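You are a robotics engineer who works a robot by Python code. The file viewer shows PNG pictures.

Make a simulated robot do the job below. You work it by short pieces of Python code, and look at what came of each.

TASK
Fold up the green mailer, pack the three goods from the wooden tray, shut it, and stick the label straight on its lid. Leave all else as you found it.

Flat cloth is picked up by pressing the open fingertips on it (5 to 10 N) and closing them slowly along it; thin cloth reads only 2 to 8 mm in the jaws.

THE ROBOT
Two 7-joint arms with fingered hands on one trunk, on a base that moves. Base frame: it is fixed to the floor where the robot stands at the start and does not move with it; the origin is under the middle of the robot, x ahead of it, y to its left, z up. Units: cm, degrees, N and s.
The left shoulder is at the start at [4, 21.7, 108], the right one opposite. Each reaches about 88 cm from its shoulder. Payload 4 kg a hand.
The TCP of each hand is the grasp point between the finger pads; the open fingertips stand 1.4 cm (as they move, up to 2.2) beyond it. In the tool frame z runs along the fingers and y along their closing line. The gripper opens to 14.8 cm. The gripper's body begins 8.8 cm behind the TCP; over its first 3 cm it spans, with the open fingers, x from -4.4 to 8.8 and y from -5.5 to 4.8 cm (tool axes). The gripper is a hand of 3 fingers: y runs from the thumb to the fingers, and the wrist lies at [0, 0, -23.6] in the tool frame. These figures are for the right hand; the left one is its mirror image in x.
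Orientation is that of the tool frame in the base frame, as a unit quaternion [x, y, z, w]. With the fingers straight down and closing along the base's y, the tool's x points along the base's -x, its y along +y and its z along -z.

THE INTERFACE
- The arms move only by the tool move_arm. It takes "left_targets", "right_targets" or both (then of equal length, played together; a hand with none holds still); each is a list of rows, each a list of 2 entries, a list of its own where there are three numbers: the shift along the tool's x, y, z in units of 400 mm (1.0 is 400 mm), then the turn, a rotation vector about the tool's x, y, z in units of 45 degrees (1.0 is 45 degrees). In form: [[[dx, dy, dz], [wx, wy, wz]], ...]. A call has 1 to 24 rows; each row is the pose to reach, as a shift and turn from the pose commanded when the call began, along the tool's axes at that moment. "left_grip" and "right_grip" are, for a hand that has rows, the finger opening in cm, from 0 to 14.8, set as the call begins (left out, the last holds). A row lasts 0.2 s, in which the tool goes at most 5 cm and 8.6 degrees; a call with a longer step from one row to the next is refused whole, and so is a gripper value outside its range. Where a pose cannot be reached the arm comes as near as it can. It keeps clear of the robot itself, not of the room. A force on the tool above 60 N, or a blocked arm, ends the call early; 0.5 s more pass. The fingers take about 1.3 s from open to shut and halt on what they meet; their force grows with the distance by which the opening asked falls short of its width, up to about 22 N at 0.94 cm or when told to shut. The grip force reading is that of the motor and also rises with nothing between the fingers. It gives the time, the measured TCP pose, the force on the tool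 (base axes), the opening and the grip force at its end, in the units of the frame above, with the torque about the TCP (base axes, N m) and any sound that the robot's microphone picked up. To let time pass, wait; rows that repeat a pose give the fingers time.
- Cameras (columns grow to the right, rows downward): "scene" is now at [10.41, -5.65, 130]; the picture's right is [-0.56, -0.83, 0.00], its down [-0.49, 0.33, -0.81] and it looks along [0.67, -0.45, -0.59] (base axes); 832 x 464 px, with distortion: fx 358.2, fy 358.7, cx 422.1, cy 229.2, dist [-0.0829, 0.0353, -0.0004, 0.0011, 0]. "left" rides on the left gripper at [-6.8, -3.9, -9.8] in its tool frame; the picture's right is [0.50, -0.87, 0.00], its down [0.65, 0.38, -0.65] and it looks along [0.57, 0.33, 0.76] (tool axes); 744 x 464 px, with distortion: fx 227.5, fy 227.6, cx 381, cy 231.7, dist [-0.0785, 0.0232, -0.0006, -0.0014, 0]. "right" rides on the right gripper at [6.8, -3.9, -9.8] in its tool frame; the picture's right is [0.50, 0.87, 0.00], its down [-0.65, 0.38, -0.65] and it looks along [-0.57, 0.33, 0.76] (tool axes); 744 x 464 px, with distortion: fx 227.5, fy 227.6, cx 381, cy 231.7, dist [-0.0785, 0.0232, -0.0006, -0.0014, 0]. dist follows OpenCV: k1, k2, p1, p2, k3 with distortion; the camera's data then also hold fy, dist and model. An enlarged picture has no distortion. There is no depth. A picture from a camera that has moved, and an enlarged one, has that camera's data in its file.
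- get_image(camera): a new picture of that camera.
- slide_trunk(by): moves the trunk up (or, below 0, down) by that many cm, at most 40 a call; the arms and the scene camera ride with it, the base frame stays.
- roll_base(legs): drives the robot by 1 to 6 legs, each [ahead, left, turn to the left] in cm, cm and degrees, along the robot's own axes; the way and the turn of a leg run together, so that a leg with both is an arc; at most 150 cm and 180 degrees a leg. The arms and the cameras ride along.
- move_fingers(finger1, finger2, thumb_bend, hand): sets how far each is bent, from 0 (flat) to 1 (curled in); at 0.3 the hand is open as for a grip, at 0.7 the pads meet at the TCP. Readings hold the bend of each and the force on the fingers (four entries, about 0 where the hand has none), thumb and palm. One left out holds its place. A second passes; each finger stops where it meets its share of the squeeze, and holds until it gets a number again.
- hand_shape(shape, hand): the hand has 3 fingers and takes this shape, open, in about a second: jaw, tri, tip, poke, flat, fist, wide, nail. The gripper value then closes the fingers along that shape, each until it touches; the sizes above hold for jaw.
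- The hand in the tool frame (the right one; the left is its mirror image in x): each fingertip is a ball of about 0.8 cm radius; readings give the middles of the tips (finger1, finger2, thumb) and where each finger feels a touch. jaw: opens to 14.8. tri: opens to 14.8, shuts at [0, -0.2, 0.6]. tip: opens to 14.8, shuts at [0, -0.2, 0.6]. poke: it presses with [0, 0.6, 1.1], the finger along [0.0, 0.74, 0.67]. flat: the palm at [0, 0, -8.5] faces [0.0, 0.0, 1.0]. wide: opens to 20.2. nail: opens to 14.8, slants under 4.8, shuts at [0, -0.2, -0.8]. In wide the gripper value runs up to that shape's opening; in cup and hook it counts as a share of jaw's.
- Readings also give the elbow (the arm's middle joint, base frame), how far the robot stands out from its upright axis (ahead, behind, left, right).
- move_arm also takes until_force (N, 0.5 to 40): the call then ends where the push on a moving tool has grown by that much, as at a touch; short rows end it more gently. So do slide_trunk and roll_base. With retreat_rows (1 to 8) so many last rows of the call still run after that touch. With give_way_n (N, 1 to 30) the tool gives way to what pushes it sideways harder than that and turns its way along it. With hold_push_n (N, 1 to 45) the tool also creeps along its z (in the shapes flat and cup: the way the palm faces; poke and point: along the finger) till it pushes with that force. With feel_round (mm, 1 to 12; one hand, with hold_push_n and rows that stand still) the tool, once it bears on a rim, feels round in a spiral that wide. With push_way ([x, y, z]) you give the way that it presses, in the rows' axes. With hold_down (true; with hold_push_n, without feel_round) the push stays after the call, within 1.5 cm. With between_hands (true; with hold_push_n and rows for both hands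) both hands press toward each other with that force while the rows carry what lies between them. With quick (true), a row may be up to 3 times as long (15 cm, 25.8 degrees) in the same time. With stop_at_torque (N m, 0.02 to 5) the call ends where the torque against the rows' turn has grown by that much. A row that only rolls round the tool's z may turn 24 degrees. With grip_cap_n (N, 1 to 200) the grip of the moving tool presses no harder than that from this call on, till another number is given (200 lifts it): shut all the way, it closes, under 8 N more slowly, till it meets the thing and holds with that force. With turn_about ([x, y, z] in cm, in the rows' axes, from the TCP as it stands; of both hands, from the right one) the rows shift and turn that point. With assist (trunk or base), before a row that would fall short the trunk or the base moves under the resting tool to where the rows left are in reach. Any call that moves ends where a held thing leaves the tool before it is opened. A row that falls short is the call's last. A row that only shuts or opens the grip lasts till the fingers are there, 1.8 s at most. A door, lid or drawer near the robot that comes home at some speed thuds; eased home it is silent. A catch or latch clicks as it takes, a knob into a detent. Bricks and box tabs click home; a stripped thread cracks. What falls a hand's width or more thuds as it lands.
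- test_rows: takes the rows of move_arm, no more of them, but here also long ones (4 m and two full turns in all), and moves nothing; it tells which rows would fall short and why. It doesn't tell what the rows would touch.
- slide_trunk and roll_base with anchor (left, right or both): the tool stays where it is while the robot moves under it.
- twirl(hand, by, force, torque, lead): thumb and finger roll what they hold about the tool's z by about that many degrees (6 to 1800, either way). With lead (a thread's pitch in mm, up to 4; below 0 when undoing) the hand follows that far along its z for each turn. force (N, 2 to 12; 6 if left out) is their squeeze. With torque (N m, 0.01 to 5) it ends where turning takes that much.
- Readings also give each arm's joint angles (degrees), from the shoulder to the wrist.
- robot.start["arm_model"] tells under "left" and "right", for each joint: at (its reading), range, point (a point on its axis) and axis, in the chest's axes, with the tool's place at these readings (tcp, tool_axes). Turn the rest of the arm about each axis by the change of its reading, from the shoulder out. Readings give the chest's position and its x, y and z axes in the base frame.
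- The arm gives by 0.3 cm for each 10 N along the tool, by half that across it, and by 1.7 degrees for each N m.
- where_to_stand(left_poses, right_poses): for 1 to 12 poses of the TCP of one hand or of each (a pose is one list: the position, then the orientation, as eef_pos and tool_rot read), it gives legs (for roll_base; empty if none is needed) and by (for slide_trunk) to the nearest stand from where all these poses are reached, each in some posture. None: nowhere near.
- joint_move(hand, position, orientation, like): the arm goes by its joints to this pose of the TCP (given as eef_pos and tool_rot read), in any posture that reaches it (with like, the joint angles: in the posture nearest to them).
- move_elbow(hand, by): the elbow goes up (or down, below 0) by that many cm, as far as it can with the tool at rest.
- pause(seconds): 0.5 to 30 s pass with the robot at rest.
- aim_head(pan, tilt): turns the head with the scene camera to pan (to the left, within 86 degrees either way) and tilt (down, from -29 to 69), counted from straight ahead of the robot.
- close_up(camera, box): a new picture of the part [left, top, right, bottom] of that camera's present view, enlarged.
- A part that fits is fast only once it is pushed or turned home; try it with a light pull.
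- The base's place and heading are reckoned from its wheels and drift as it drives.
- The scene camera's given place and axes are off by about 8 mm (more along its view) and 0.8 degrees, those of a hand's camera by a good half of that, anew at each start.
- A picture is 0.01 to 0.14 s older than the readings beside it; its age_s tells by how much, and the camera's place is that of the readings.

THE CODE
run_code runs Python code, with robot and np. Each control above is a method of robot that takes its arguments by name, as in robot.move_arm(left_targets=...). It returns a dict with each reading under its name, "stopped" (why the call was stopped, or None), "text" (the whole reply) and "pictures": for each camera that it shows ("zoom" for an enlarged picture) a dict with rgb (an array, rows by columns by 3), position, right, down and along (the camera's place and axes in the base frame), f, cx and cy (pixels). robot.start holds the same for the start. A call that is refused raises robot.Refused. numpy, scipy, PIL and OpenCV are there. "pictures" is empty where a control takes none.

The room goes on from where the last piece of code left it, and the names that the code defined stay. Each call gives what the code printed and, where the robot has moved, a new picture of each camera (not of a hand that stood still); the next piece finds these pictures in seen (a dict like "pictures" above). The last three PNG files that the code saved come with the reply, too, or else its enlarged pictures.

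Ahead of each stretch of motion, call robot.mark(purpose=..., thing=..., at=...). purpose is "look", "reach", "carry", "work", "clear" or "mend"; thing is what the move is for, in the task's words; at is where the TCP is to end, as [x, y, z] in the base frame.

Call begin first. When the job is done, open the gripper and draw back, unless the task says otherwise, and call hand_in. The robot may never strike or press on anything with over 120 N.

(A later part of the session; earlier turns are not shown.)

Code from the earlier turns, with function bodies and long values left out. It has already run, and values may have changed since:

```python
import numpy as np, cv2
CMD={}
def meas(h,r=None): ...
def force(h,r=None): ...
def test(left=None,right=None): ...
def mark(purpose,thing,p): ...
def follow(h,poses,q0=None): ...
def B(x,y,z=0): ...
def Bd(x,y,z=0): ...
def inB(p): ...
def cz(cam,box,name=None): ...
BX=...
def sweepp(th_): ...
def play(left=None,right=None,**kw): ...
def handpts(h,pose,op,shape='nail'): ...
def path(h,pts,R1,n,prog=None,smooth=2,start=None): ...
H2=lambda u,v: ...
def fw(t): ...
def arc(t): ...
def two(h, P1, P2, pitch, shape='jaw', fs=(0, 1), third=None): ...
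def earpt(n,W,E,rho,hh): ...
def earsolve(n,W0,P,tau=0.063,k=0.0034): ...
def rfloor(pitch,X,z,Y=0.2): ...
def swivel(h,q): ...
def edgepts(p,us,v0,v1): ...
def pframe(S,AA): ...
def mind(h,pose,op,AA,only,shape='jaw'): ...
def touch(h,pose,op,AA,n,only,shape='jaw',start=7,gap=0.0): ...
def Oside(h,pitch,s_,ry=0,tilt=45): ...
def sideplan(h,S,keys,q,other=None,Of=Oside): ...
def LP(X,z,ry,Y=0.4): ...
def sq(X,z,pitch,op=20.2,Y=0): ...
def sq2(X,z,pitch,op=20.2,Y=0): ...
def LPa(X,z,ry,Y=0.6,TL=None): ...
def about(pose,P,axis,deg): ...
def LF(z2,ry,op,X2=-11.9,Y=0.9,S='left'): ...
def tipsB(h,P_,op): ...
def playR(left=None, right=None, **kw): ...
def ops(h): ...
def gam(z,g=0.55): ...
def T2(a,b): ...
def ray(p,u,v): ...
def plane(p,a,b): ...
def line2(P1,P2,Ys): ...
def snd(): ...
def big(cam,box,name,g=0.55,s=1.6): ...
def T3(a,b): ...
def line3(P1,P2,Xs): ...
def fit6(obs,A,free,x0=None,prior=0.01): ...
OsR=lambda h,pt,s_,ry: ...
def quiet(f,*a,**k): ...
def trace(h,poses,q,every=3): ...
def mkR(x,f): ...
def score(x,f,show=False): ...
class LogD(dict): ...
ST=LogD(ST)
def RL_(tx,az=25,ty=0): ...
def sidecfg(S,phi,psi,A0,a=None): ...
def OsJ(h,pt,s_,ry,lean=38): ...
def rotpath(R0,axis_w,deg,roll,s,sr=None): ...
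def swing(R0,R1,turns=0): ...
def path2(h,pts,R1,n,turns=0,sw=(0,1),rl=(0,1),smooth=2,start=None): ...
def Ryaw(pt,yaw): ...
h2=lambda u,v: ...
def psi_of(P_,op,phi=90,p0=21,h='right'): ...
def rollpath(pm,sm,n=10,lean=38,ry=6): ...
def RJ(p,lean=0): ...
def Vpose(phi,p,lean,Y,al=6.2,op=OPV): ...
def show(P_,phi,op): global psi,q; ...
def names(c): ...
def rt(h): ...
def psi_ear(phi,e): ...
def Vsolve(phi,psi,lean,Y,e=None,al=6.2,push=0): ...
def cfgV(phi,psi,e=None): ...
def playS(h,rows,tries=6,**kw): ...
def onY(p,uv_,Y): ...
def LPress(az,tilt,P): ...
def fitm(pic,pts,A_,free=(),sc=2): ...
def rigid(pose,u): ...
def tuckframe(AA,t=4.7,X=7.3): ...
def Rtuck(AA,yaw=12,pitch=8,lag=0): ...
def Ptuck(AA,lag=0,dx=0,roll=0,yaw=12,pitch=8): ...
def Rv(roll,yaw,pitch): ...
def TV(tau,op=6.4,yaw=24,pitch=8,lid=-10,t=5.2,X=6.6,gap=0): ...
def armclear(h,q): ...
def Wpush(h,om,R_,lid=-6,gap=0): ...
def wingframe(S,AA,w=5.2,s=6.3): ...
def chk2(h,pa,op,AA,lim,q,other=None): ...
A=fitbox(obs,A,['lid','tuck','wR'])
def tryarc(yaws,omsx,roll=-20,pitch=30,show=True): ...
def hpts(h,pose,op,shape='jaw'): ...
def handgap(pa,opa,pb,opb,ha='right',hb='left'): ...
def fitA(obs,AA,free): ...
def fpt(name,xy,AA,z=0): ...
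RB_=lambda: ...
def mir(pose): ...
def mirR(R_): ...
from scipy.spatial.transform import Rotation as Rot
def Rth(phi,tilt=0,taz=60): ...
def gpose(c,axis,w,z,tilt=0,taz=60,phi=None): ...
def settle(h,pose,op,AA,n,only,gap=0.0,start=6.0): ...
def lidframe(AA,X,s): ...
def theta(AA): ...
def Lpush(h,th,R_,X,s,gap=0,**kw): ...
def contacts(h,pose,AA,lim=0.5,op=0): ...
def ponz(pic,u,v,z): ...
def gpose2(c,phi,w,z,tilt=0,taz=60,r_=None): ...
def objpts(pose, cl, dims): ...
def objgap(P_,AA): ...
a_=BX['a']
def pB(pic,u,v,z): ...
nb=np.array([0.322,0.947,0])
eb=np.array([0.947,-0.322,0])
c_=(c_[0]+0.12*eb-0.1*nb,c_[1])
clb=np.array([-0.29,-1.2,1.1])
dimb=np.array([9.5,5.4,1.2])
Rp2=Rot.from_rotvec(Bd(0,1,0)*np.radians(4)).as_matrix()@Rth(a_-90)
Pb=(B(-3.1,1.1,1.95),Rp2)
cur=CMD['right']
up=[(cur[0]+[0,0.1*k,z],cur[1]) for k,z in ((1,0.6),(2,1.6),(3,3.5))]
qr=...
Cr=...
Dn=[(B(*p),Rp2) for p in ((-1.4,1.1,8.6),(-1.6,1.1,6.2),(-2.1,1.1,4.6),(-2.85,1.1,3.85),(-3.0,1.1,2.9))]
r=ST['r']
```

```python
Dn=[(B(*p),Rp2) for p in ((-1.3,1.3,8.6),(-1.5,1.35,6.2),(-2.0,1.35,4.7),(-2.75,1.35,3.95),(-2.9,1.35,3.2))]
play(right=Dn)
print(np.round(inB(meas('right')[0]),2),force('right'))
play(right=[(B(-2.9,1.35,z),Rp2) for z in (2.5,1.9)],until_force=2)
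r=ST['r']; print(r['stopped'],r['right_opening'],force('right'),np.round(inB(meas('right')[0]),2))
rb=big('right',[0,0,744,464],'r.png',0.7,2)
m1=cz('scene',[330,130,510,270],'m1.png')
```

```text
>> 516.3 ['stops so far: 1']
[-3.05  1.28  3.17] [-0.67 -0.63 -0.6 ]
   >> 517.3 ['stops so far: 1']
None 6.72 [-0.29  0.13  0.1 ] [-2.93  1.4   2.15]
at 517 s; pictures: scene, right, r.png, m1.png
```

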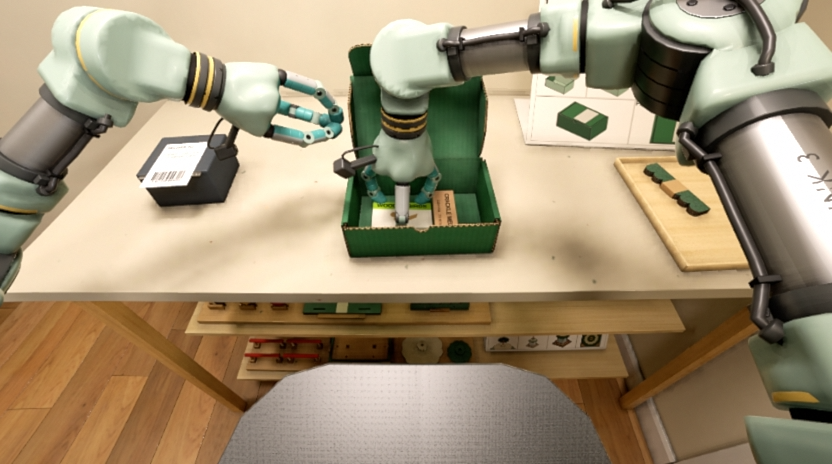

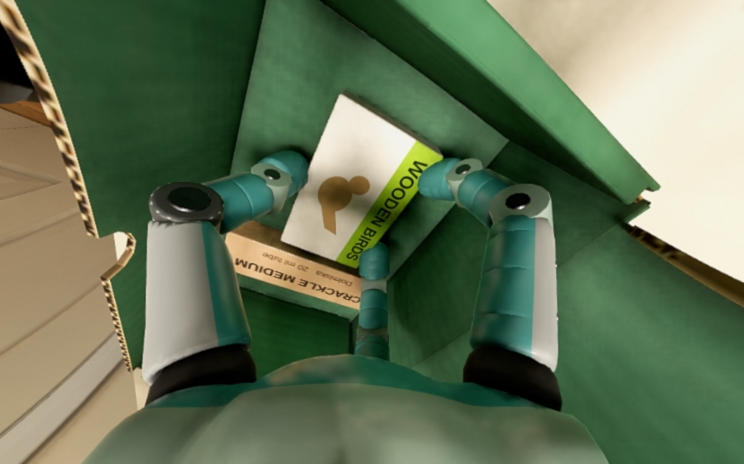

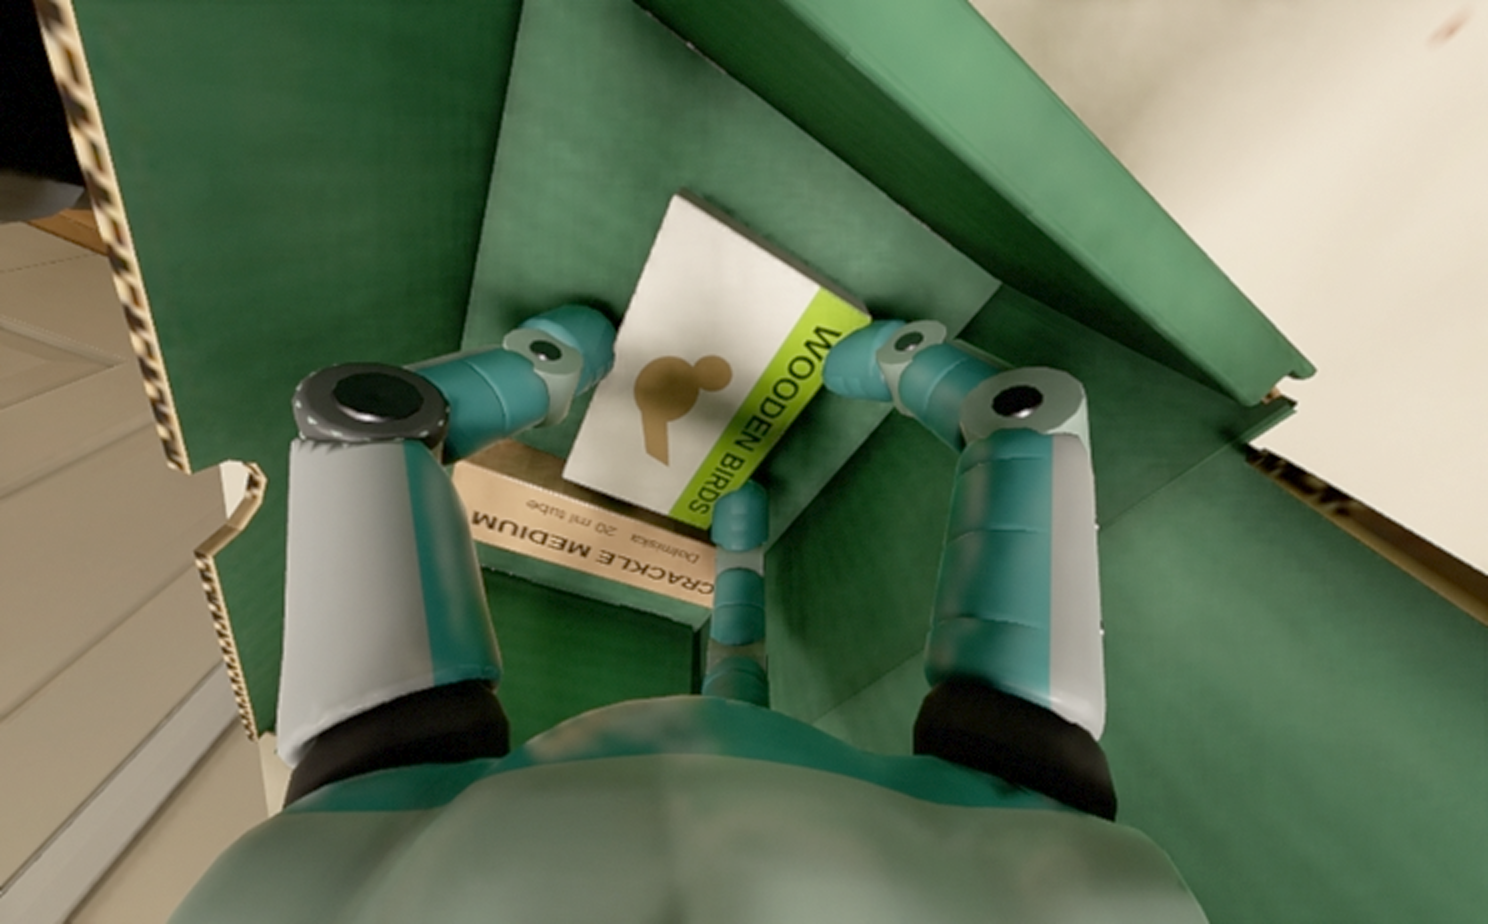

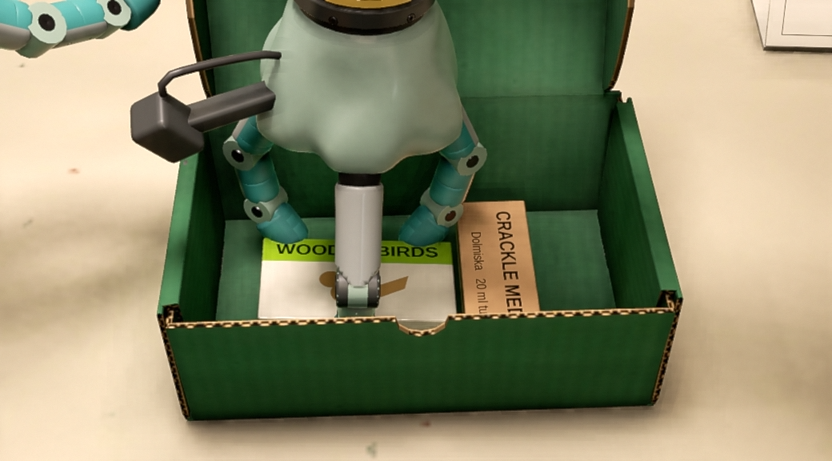

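```python
Pb=(B(-2.9,1.35,1.75),Rp2)
mark('clear','wooden birds box',B(-1,0,12))
play(right=[Pb,Pb],right_grip=7.9)
r=ST['r']; print(r['stopped'],r['right_opening'],r['right_bend'],r['right_finger forces'],force('right'))
out=[(B(*p),Rp2) for p in ((-2.7,1.35,2.9),(-1.8,1.3,4.8),(-1.2,1.1,7.5),(-0.8,0.3,10.5))]
Gs=gpose2((46.25,48.8),-162.4,3.3,86.3,0,r_=4.0)
Hs=(Gs[0]+[0,0,5.0],Gs[1])
Rr=path('right',[B(1.0,-3.5,13),B(8,-7,13.5),B(25,-5,13),np.array([41,46,96.5]),Hs[0]],Hs[1],19,start=out[-1])
qr=ST['r']['right_joint angles']
for b in out+Rr:
    qr,e2=follow('right',[b],qr)
    c=contacts('right',b,A,1.3,7.9)
    if c or e2>0.1: print(np.round(inB(b[0]),1),round(float(e2),1),c)
print(np.round(qr),armclear('right',qr),test(right=out+Rr).split('\n')[0])
rb=big('right',[0,0,744,464],'r.png',0.7,1.5)
```

```text
>> 518.2 ['stops so far: 1']
None 7.61 [0.52, 0.52, 0.47] [0.0, 0.0, 0.0, 0.0, 0.1, 0.0] [-0.03 -0.3  -1.1 ]
[-2.7  1.3  2.9] 0.0 {'f2>base': (1.21, 'tip'), 'f3>F': (0.63, 'mid'), 'f1>eBL': (1.28, 'mid'), 'f1>wL': (0.66, 'mid'), 'f1>aL': (0.88, 'mid'), 'f1>bL': (0.88, 'mid')}
[-1.8  1.3  4.8] 0.0 {'f3>F': (1.19, 'mid'), 'f1>wL': (1.07, 'mid')}
[ 114.   44. -132.   54.  149.  -98.  104.] 30.5 every row is in reach
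at 518 s; pictures: scene, right, r.png
```

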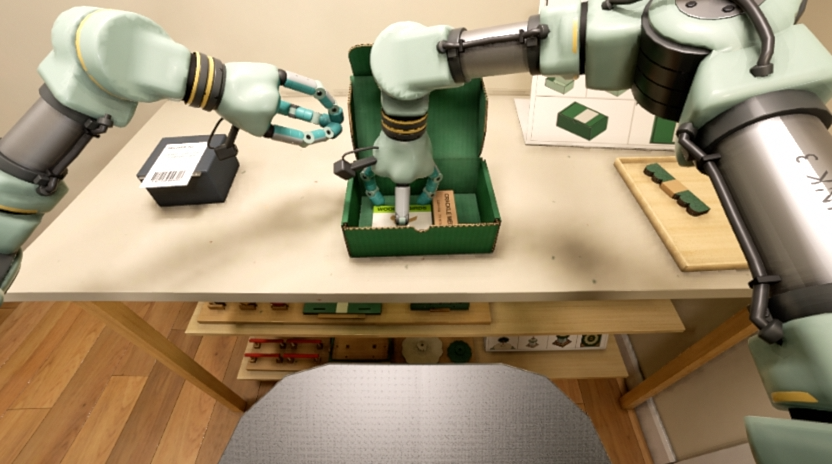

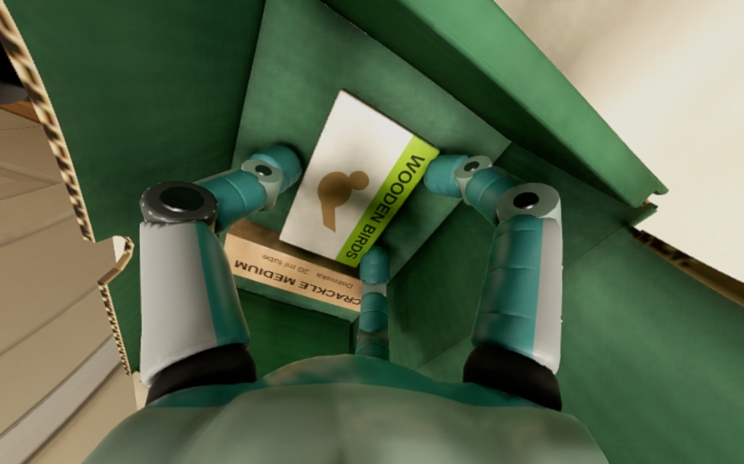

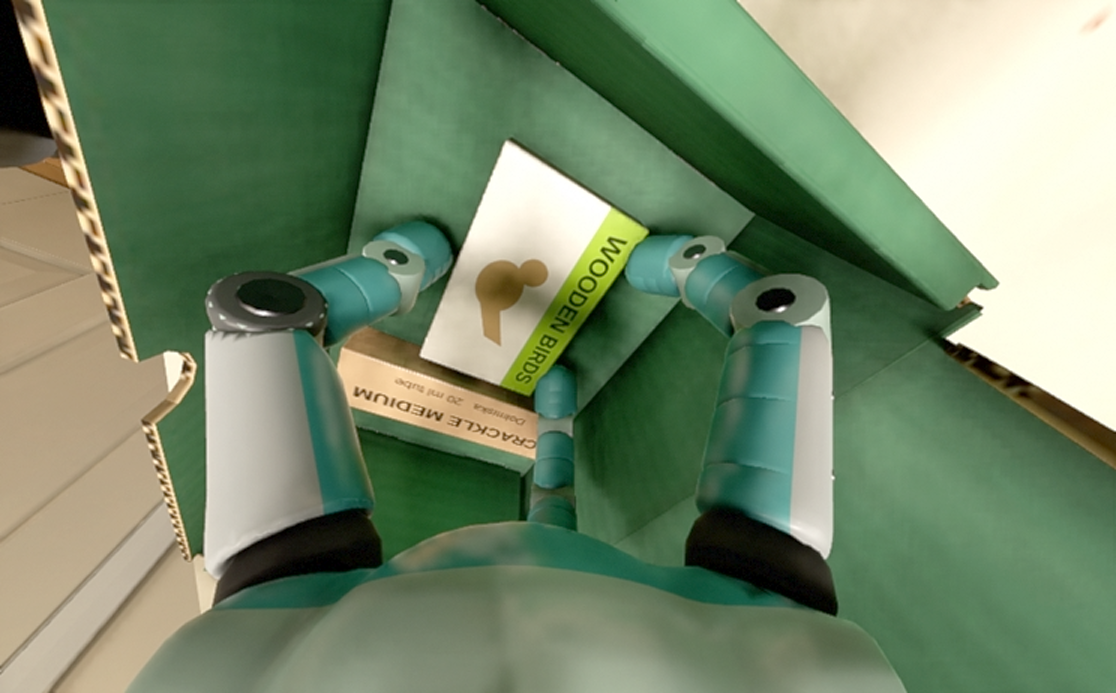

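```python
out=[(B(*p),Rp2) for p in ((-2.8,1.55,2.9),(-1.9,1.5,4.8),(-1.2,1.2,7.5),(-0.8,0.3,10.5))]
play(right=out)
mark('reach','bundle of strips in the wooden tray',Gs[0])
playR(right=Rr,rg=7.1)
r=ST['r']; print(r['stopped'],r['right_opening'],r['right_bend'],np.round(meas('right')[0],2),np.round(Hs[0],2))
rb=big('right',[0,0,744,464],'r.png',0.9,2)
m1=cz('scene',[330,30,510,270],'m1.png')
```

```text
>> 519.6 ['stops so far: 1']
   >> 523.9 ['stops so far: 1']
None 7.04 [0.51, 0.51, 0.51] [47.29 49.   91.97] [47.2 49.1 91.9]
at 524 s; pictures: scene, right, r.png, m1.png
```

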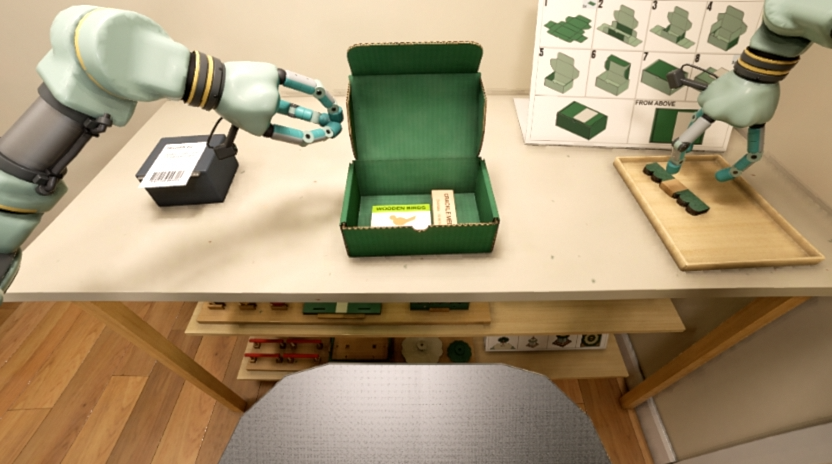

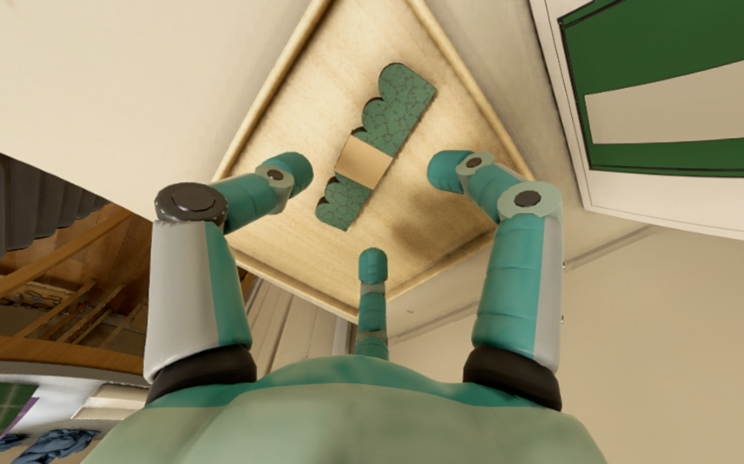

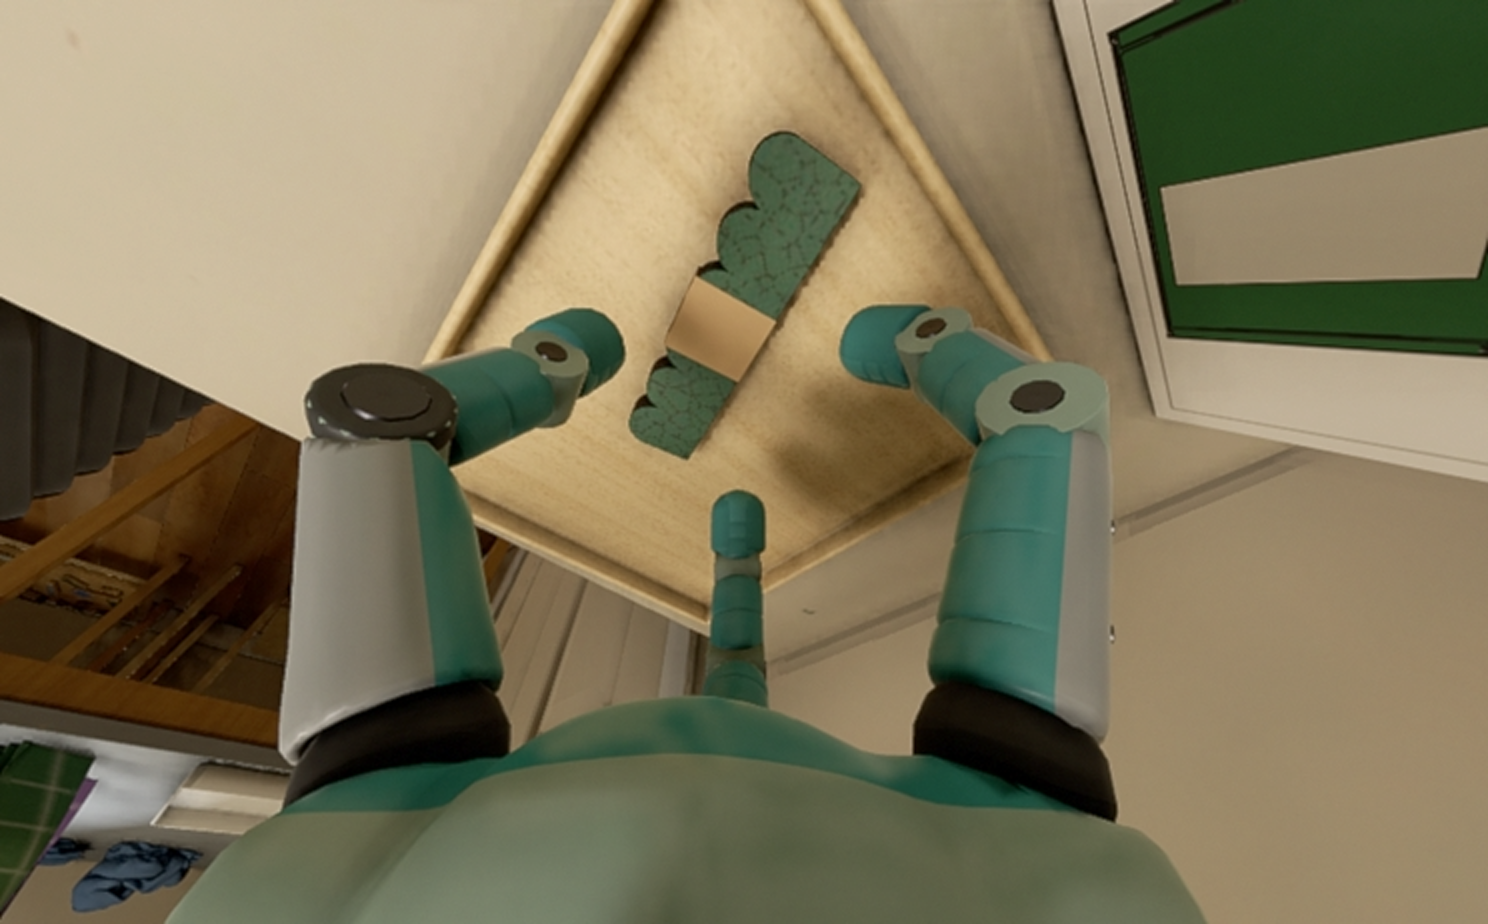

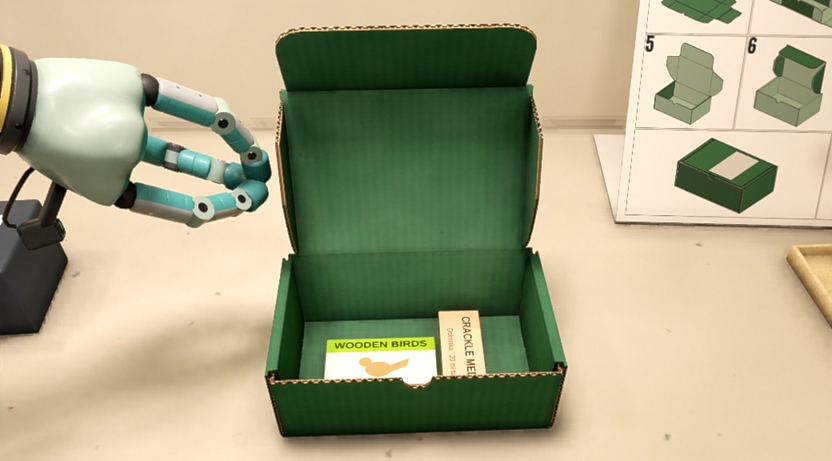

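```python
bd=np.array([ponz(rb,u,v,86.52) for u,v in [(698,276),(775,321),(738,381),(666,344)]]); en=np.array([ponz(rb,u,v,86.52) for u,v in [(860,187),(689,459)]])
ax=np.degrees(np.arctan2(*(en[0]-en[1])[[1,0]])); cs=bd.mean(0); print(bd,cs,ax,np.linalg.norm(en[0]-en[1]),np.linalg.norm(bd[0]-bd[1]),en.mean(0))
Gs=gpose2(cs[:2],ax+90,3.2,86.3,0,r_=4.05)
rows=path('right',[Gs[0]+[0,0,1.2]],Gs[1],3)
play(right=rows)
tp=np.array([B(*t) for t in rt('right')]); ns=-Gs[1][:,1]
print(np.round([((t-cs)@ns,t[2]) for t in tp],2).tolist())
off=meas('right')[0]-CMD['right'][0]
Gs=(Gs[0]-off*[1,1,0.5],Gs[1])
play(right=[(Gs[0]+[0,0,0.5],Gs[1]),Gs],until_force=2)
tp=np.array([B(*t) for t in rt('right')]); print(ST['r']['stopped'],np.round([((t-cs)@ns,t[2]) for t in tp],2).tolist(),force('right'),ST['r']['right_finger forces'])
```

```text
[[44.21 49.56 86.52]
 [47.32 50.52 86.52]
 [48.26 47.67 86.52]
 [45.12 46.71 86.52]] [46.23 48.62 86.52] 107.79650483719576 13.054692642877503 3.2547964606100943 [47.8  49.11 86.52]
   >> 525.5 ['stops so far: 1']
[[-3.13, 87.8], [-3.19, 87.76], [3.33, 87.87]]
   >> 526.9 ['stops so far: 1']
!! ["stopped in row 2 (right hand): the force on the tool changed by as much as was asked; the commanded pose now lies on the row's line, as far along as the tool got"]
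stopped in row 2 (right hand): the force on the tool changed by as much as was asked; the commanded pose now lies on the row's line, as far along as the tool got [[-3.19, 86.38], [-3.23, 86.35], [3.28, 86.46]] [ 0.03 -0.71  0.1 ] [0.0, 0.1, 0.0, 0.0, 0.1, 0.0]
at 527 s; pictures: scene, right
```

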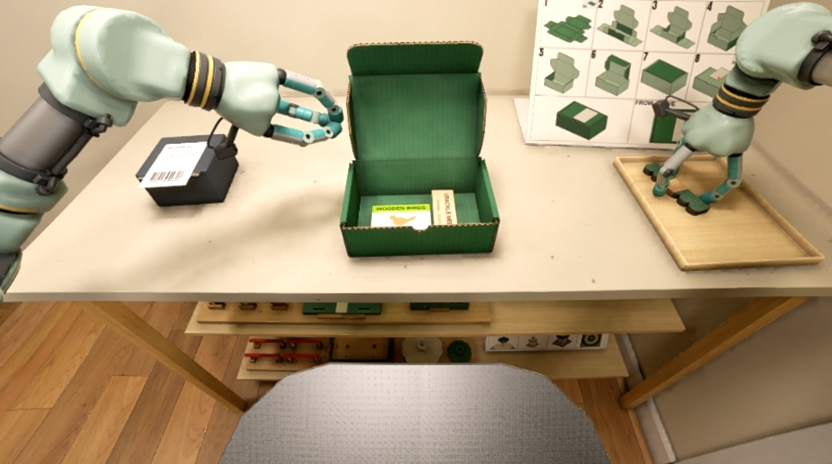

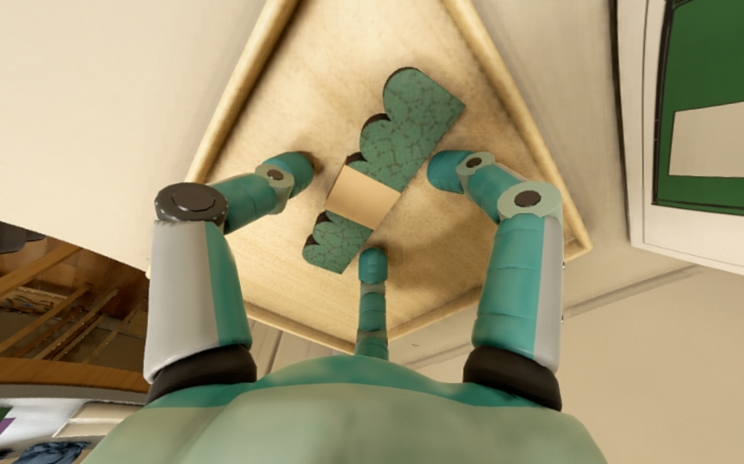

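```python
print(np.round(meas('right')[0]-CMD['right'][0],2))
c_=CMD['right']
play(right=[c_,c_,c_,c_],right_grip=0,grip_cap_n=8)
r=ST['r']; print(r['stopped'],r['right_opening'],r['right_gripper_force'],r['right_finger forces'],r['right_bend'],force('right'),r['right_fingertips'],r.get('right_touch'),[round(t[2]+85.3,2) for t in rt('right')])
rb=big('right',[0,0,744,464],'r.png',0.9,1.5)
```

```text
[0. 0. 0.]
   >> 529.6 ['stops so far: 1']
None 3.85 7.6 [5.3, 5.3, 0.0, 0.1, 11.1, 0.0] [0.64, 0.63, 0.58] [-0.03  0.71  2.2 ] [[1.67, 1.2, 0.39], [-1.85, 1.14, 0.4], [0.02, -2.94, 0.69]] [[1.68, 0.65, 0.6], [-1.75, 0.72, 0.51], [-0.09, -2.49, 0.71]] [86.54, 86.53, 86.23]
at 530 s; pictures: scene, right, r.png
```

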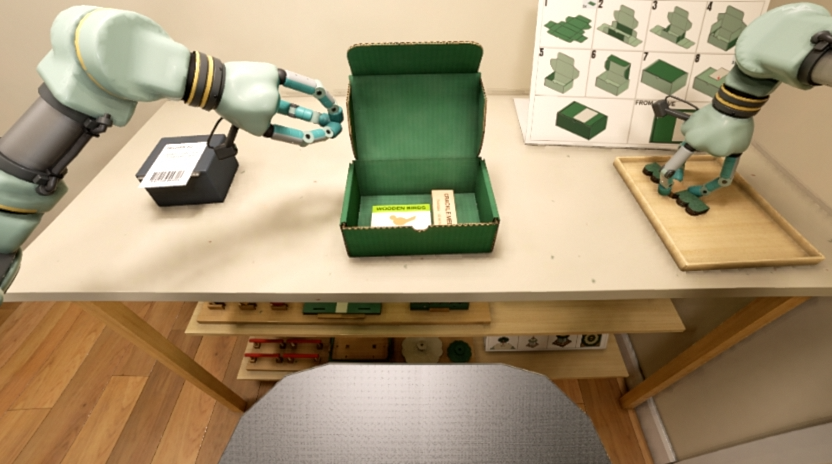

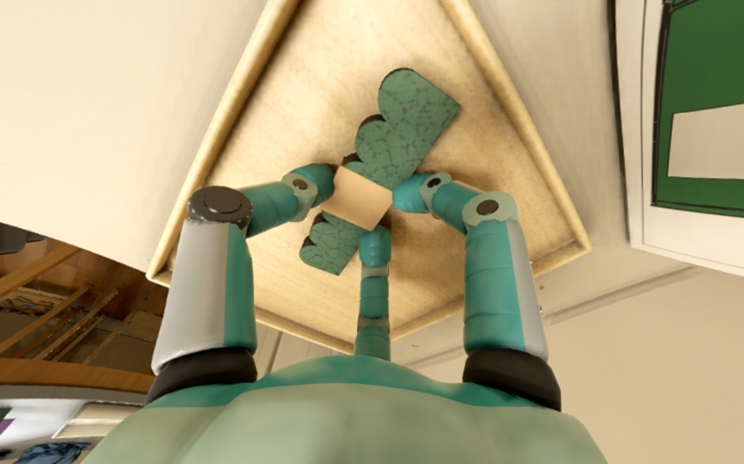

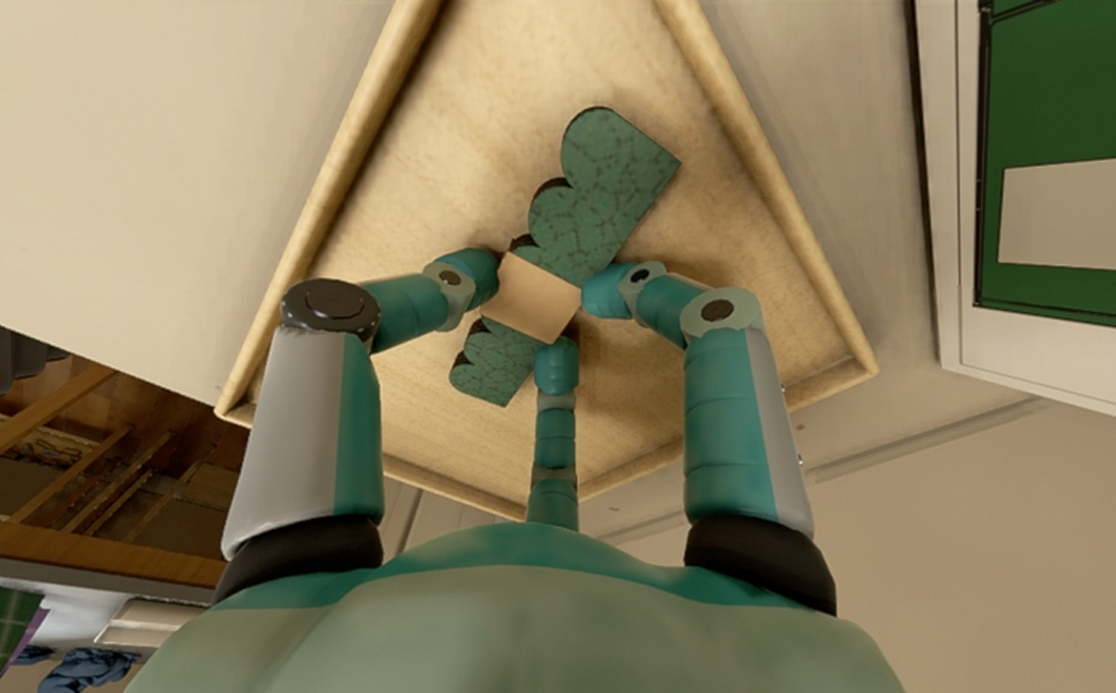

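```python
cls=np.array([0,-0.9,1.05]); dims=np.array([13.1,3.3,1.2])
Rp3=Rot.from_rotvec(Bd(0,1,0)*np.radians(-2.5)).as_matrix()@Rth(a_-90)
Ps=(B(-1.3,0.9,3.1),Rp3)
cur=CMD['right']
up=[(cur[0]+[0,-0.1*k,z],cur[1]) for k,z in ((0,0.6),(1,1.8),(4,4.0))]
Cr=path('right',[np.array([43,45,96.]),B(27,-4,13.3),B(10,-5.5,13.5),B(0.5,-3.0,13),B(-1.2,0.7,10.8)],Rp3,19,start=up[-1])
Dn=[(B(-1.3,0.9,z),Rp3) for z in (8.3,6,4.2)]
qr=ST['r']['right_joint angles']
for b in Cr+Dn+[Ps]:
    qr,e2=follow('right',[b],qr)
    c=contacts('right',b,A,1.3,5.3); o=objgap(objpts(b,cls,dims),A); hg=handgap(b,5,meas('left'),0)
    if c or o or e2>0.1 or hg[0]<4: print(np.round(inB(b[0]),1),round(float(e2),1),c,o,hg)
mark('carry','bundle of strips into the green mailer',Ps[0])
play(right=up)
r=ST['r']; print(r['stopped'],r['right_opening'],r['right_gripper_force'],r['right_finger forces'],r.get('right_touch'))
```

```text
[-1.2  0.7 10.8] 0.0 {} {} (3.6, 'f1mid', 'f2tip')
[-1.3  0.9  8.3] 0.0 {} {} (3.9, 'f1prox', 'f1tip')
[-1.3  0.9  4.2] 0.0 {'f3>F': (1.18, 'mid')} {} (3.9, 'cam', 'f1mid')
[-1.3  0.9  3.1] 0.0 {'f3>F': (0.78, 'mid')} {} (4.1, 'cam', 'f1mid')
   >> 530.8 ['stops so far: 1']
None 4.03 8.1 [5.1, 5.1, 0.2, 0.1, 10.3, 0.0] [[1.67, 0.7, 0.44], [-1.85, 0.72, 0.47], [0.03, -2.52, 0.59]]
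at 531 s; pictures: scene, right
```

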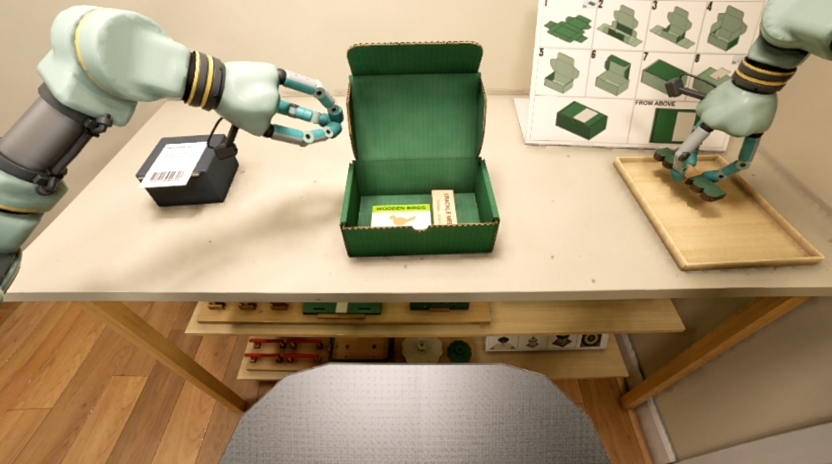

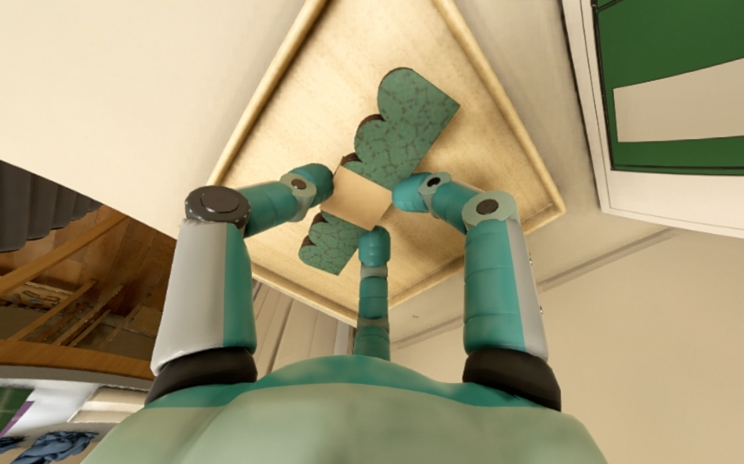

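```python
playR(right=Cr+Dn)
r=ST['r']; print(r['stopped'],r['right_opening'],np.round(inB(meas('right')[0]),2))
if r['stopped'] is None and r['right_opening']>3:
    play(right=[(B(-1.3,0.9,z),Rp3) for z in (3.5,2.9)],until_force=2)
    r=ST['r']; print(r['stopped'],r['right_opening'],force('right'),np.round(inB(meas('right')[0]),2))
rb=big('right',[0,0,744,464],'r.png',0.7,2)
m1=cz('scene',[330,130,510,270],'m1.png')
```

```text
>> 536.5 ['stops so far: 1']
None 3.86 [-1.16  0.57  4.28]
   >> 537.9 ['stops so far: 1']
!! ["stopped in row 2 (right hand): the force on the tool changed by as much as was asked; the commanded pose now lies on the row's line, as far along as the tool got"]
stopped in row 2 (right hand): the force on the tool changed by as much as was asked; the commanded pose now lies on the row's line, as far along as the tool got 3.88 [ 0.55  0.44 -0.2 ] [-1.18  0.59  3.1 ]
at 538 s; pictures: scene, right, r.png, m1.png
```

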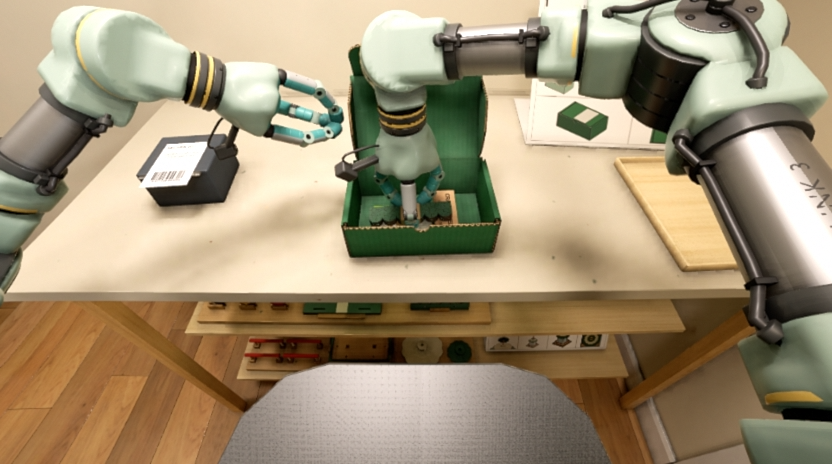

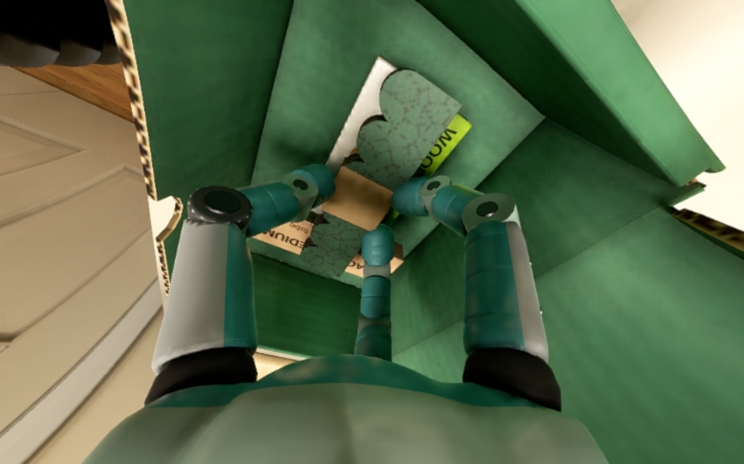

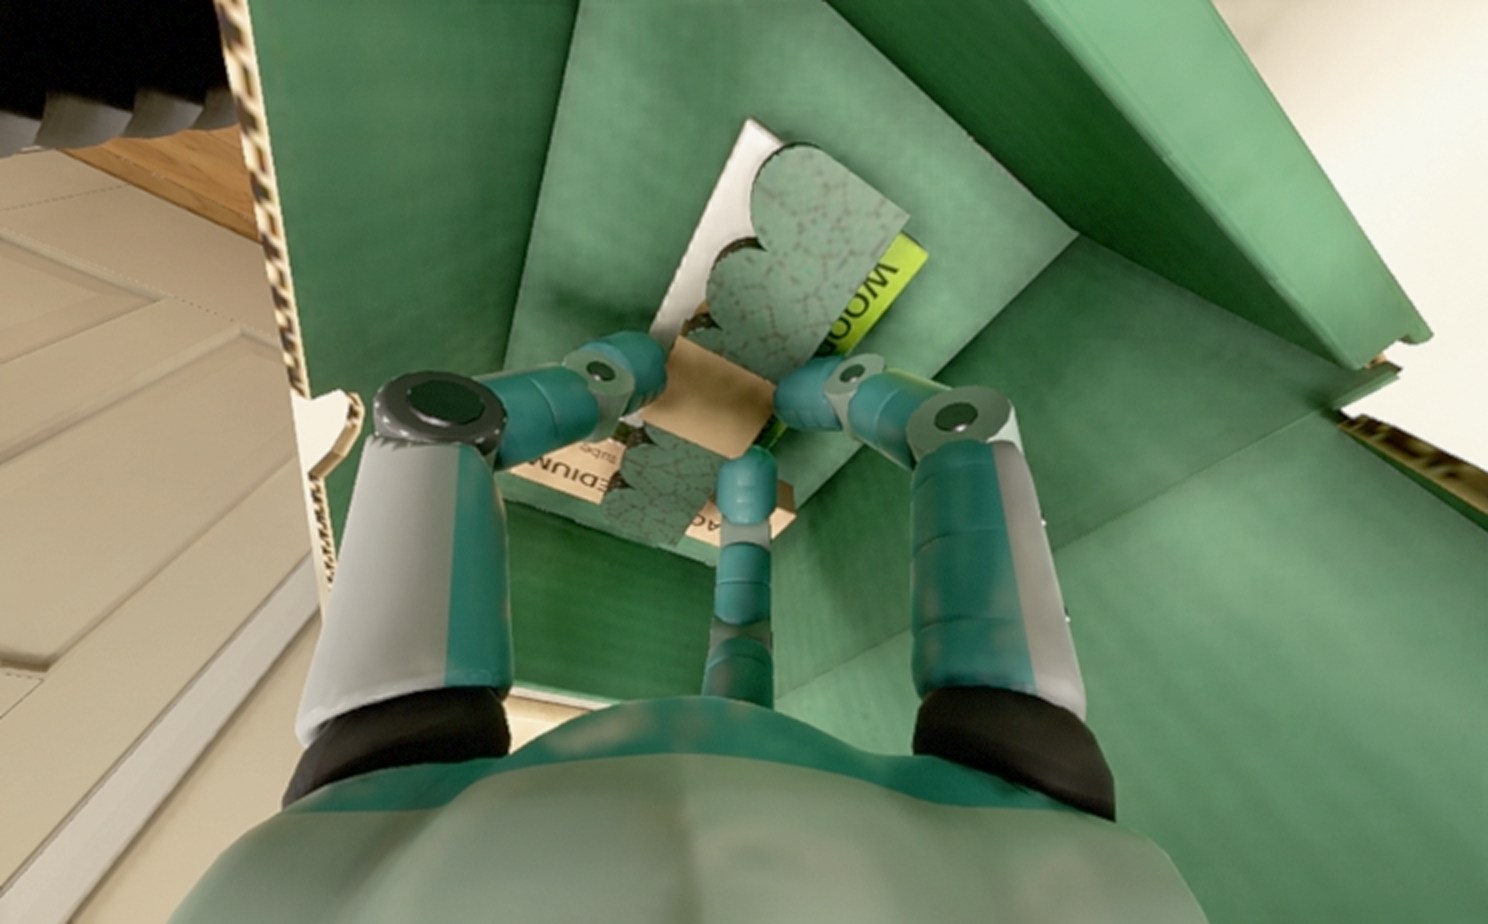

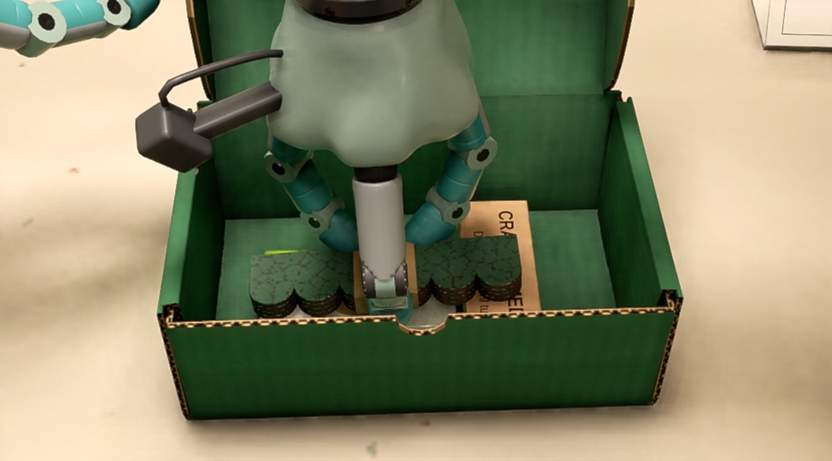

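```python
BX['c']=B(0.25,0.0,0)   # hand-camera measure of the floor's middle
def Rfw(pitch,yaw=0):
    return Rot.from_rotvec(np.array([0,0,np.radians(yaw)])).as_matrix()@Rot.from_rotvec(Bd(1,0,0)*np.radians(90-pitch)).as_matrix()@Rth(a_-90)
Rt=Rfw(52); print(np.round(RB_().T@Rt,2))
print('closed tips',ST['r']['left_fingertips'])
# holder: finger balls over the wall's top edge
fb=Rt@np.array([0,0.4,0.6])
Hold=settle('right',(B(-3.6,-7.3,7.4)-fb,Rt),0,A,np.array([0,0,1.]),['F'],0)
print('hold',np.round(inB(Hold[0]),2),contacts('right',Hold,A,1.0))
qr=ST['r']['right_joint angles']
outR=[(B(*p),Rp3) for p in ((-1.4,0.75,4.5),(-1.4,0.7,7.5),(-1.6,-0.3,10.8))]
Rr=path('right',[B(-2.3,-3.5,12.5),B(-3.3,-7,11.8),Hold[0]+[0,0,1.0]],Rt,10,start=outR[-1])
q,e=follow('right',outR+Rr+[Hold],qr); print(np.round(q),e,armclear('right',q),test(right=outR+Rr+[Hold]).split('\n')[0])
RlL=mirR(Rv(0,-7,35))
ql=ST['r']['left_joint angles']
LP={}
for th in (111.3,100,90,80,70,60,55,50,45,40,35):
    pose,AA=Lpush('left',th,RlL,-2.0,9.3)
    LP[th]=pose
    ql,e1=follow('left',[pose],ql)
    print(th,np.round(inB(pose[0]),1),round(float(e1),1),round(float(ql[3])),contacts('left',pose,AA,0.6),'| R:',{k:v for k,v in contacts('right',Hold,AA,2.5).items() if 'tuck' in k or '>w' in k},handgap(Hold,0,pose,0)[0])
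```

```text
[[-1.   -0.    0.  ]
 [-0.    0.79  0.62]
 [-0.    0.62 -0.79]]
closed tips [[-0.46, 0.62, 0.74], [0.68, 0.41, 0.6], [0.03, -0.43, 0.55]]
hold [-3.6  -7.98  8.33] {'f1>F': (0.01, 'tip'), 'f2>F': (0.01, 'tip'), 'f3>F': (0.11, 'tip')}
[ 120.    4. -108.  130.   99.  -96.  156.] 0.0005929368449908023 28.8 every row is in reach
111.3 [-2.5 15.2 14.5] 0.0 35 {'f2>lid': (0.01, 'mid'), 'f2>tuck': (0.01, 'mid')} | R: {} 20.0
100 [-2.5 12.3 16.2] 0.0 52 {'f2>lid': (0.01, 'mid'), 'f2>tuck': (0.01, 'mid')} | R: {} 17.6
90 [-2.5 10.  16.9] 0.0 62 {'f1>lid': (0.01, 'mid'), 'f2>lid': (0.06, 'mid'), 'f2>tuck': (0.06, 'mid'), 'f1>wL': (0.15, 'prox')} | R: {} 15.7
80 [-2.5  8.4 17.2] 0.0 68 {'f1>lid': (0.0, 'mid'), 'f1>wL': (0.31, 'prox')} | R: {} 14.2
70 [-2.5  6.7 17.2] 0.0 75 {'f1>lid': (0.01, 'mid'), 'f1>wL': (0.48, 'prox')} | R: {} 12.5
60 [-2.5  5.  16.9] 0.0 80 {'f1>lid': (0.0, 'mid'), 'f1>wL': (0.57, 'prox')} | R: {} 10.8
55 [-2.5  4.1 16.6] 0.0 83 {'f1>lid': (0.0, 'mid')} | R: {} 9.9
50 [-2.5  3.3 16.2] 0.0 86 {'f1>lid': (0.0, 'mid')} | R: {'f1>tuck': (2.35, 'prox'), 'f2>tuck': (2.35, 'prox')} 9.0
45 [-2.5  2.5 15.8] 0.0 88 {'f1>lid': (0.0, 'mid')} | R: {'f1>tuck': (0.93, 'prox'), 'f2>tuck': (0.93, 'prox')} 8.2
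40 [-2.5  1.8 15.3] 0.0 90 {'f1>lid': (0.0, 'mid')} | R: {'f1>tuck': (-0.39, 'prox'), 'f2>tuck': (-0.4, 'prox')} 7.3
35 [-2.5  1.1 14.7] 0.0 92 {'f1>lid': (0.01, 'mid')} | R: {'f1>tuck': (-0.86, 'mid'), 'f2>tuck': (-0.86, 'mid')} 6.5
at 538 s; pictures: scene
```

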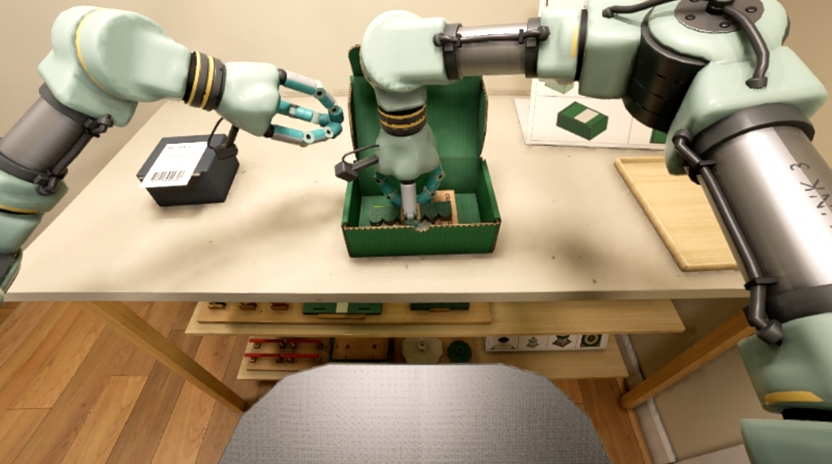

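```python
print(ST['r']['right_joint angles'])
def tframe(AA,X,d):
    p=fpt('tuck',(X,27.1+d),AA); e=fpt('tuck',(X,28.1+d),AA)-p; e/=np.linalg.norm(e)
    n=np.cross(e,Bd(1,0,0))
    ref=lidframe(AA,0,5)
    if n@(ref[2]*np.cos(np.radians(AA['tuck']))+ref[1]*np.sin(np.radians(AA['tuck'])))<0: n=-n
    return p,e,n
def Tpush(th,tau,R_,X,d,gap=0,h='right'):
    AA=dict(A,tuck=tau); AA['lid']=180-AA['B']-th
    p,e,n=tframe(AA,X,d)
    pose=settle(h,(p-R_@np.array([0,0.4,0.6]),R_),0,AA,n,['tuck'],gap)
    return pose,AA
qh=follow('right',outR+Rr+[Hold],qr)[0]
q=qh
for th,tau in [(38,50),(36,65),(35,80),(35,92),(34,101),(29,102),(24,100),(19,97),(16,94)]:
    pose,AA=Tpush(th,tau,Rt,0.2,2.8)
    q,e=follow('right',[pose],q)
    tip=inB(fpt('tuck',(0,33.8),AA))
    print(th,tau,np.round(inB(pose[0]),2),'tip',np.round(tip[1:],2),np.round(q),round(float(e),1),contacts('right',pose,AA,0.5))
AA=dict(A,lid=180-A['B']-35)
Stop=settle('left',(B(3.5,7.5,6.3),RlL),0,AA,Bd(0,1,0),['B'],0)
print('stop',np.round(inB(Stop[0]),2),contacts('left',Stop,AA,1.5),follow('left',[Stop],ql))
hp_=handpts('left',Stop,0,'jaw'); 
Pb_=np.array([inB(p) for p in hp_[0]]); k=np.argsort(Pb_[:,1]-hp_[1])[:6]
for i in k: print(hp_[2][i],np.round(Pb_[i],2),round(hp_[1][i],2))
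```

```text
[103.8, 7.4, -103.2, 83.9, 134.3, -99.5, 101.6]
38 50 [ 0.2  -6.57 16.32] tip [-9.36 13.7 ] [ 127.   15. -102.  128.  110.  -96.  142.] 0.0 {'f3>tuck': (0.01, 'tip')}
36 65 [ 0.2  -6.79 14.73] tip [-8.9 11.5] [ 125.   14. -103.  130.  107.  -96.  144.] 0.0 {'f1>tuck': (0.19, 'tip'), 'f2>tuck': (0.19, 'tip'), 'f3>tuck': (0.0, 'tip')}
35 80 [ 0.2  -6.57 13.6 ] tip [-7.88  9.85] [ 124.   14. -104.  130.  105.  -96.  145.] 0.0 {'f1>tuck': (0.01, 'tip'), 'f2>tuck': (0.01, 'tip'), 'f3>tuck': (0.15, 'tip')}
35 92 [ 0.2  -6.24 13.08] tip [-6.77  8.99] [ 123.   13. -104.  130.  104.  -96.  145.] 0.0 {'f1>tuck': (0.01, 'tip'), 'f2>tuck': (0.01, 'tip'), 'f3>tuck': (0.4, 'tip')}
34 101 [ 0.2  -6.02 12.51] tip [-5.86  8.27] [ 122.   13. -105.  130.  103.  -96.  146.] 0.0 {'f1>tuck': (0.01, 'tip'), 'f2>tuck': (0.01, 'tip')}
29 102 [ 0.2  -6.37 11.35] tip [-5.79  7.08] [ 121.   13. -106.  131.  102.  -96.  148.] 0.0 {'f1>tuck': (0.01, 'tip'), 'f2>tuck': (0.01, 'tip')}
24 100 [ 0.2  -6.75 10.25] tip [-5.95  5.98] [ 120.   12. -107.  132.  100.  -97.  150.] 0.0 {'f1>tuck': (0.01, 'tip'), 'f2>tuck': (0.01, 'tip')}
19 97 [ 0.2  -7.08  9.14] tip [-6.14  4.88] [ 119.   11. -108.  133.   99.  -97.  152.] 0.0 {'f3>F': (0.42, 'tip'), 'f1>tuck': (0.01, 'tip'), 'f2>tuck': (0.01, 'tip')}
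16 94 [ 0.2  -7.28  8.49] tip [-6.34  4.23] [ 118.   11. -108.  134.   98.  -97.  154.] 0.0 {'f1>F': (0.46, 'tip'), 'f2>F': (0.34, 'tip'), 'f3>F': (0.09, 'tip'), 'f1>tuck': (0.01, 'tip'), 'f2>tuck': (0.01, 'tip')}
stop [3.5 9.9 6.3] {'f1>B': (0.01, 'mid'), 'palm>B': (1.07, ''), 'f2>B': (0.64, 'dist'), 'f1>lid': (0.08, 'prox'), 'palm>lid': (1.07, ''), 'f2>lid': (0.64, 'dist')} (array([  70.7 ,   14.91,  -50.84,   62.17, -105.82,   93.27,    5.35]), np.float64(0.0029316516152563996))
wrist [-15.69  12.26  19.84] 5.8
f2mid [ 1.94  8.1  11.42] 1.15
f2prox [ 1.19  8.15 12.01] 1.15
palm [-3.32  8.92 14.76] 1.9
f2prox [ 0.45  8.21 12.61] 1.15
f2prox [-0.3   8.27 13.21] 1.15
at 538 s; pictures: none, as the robot has not moved
```

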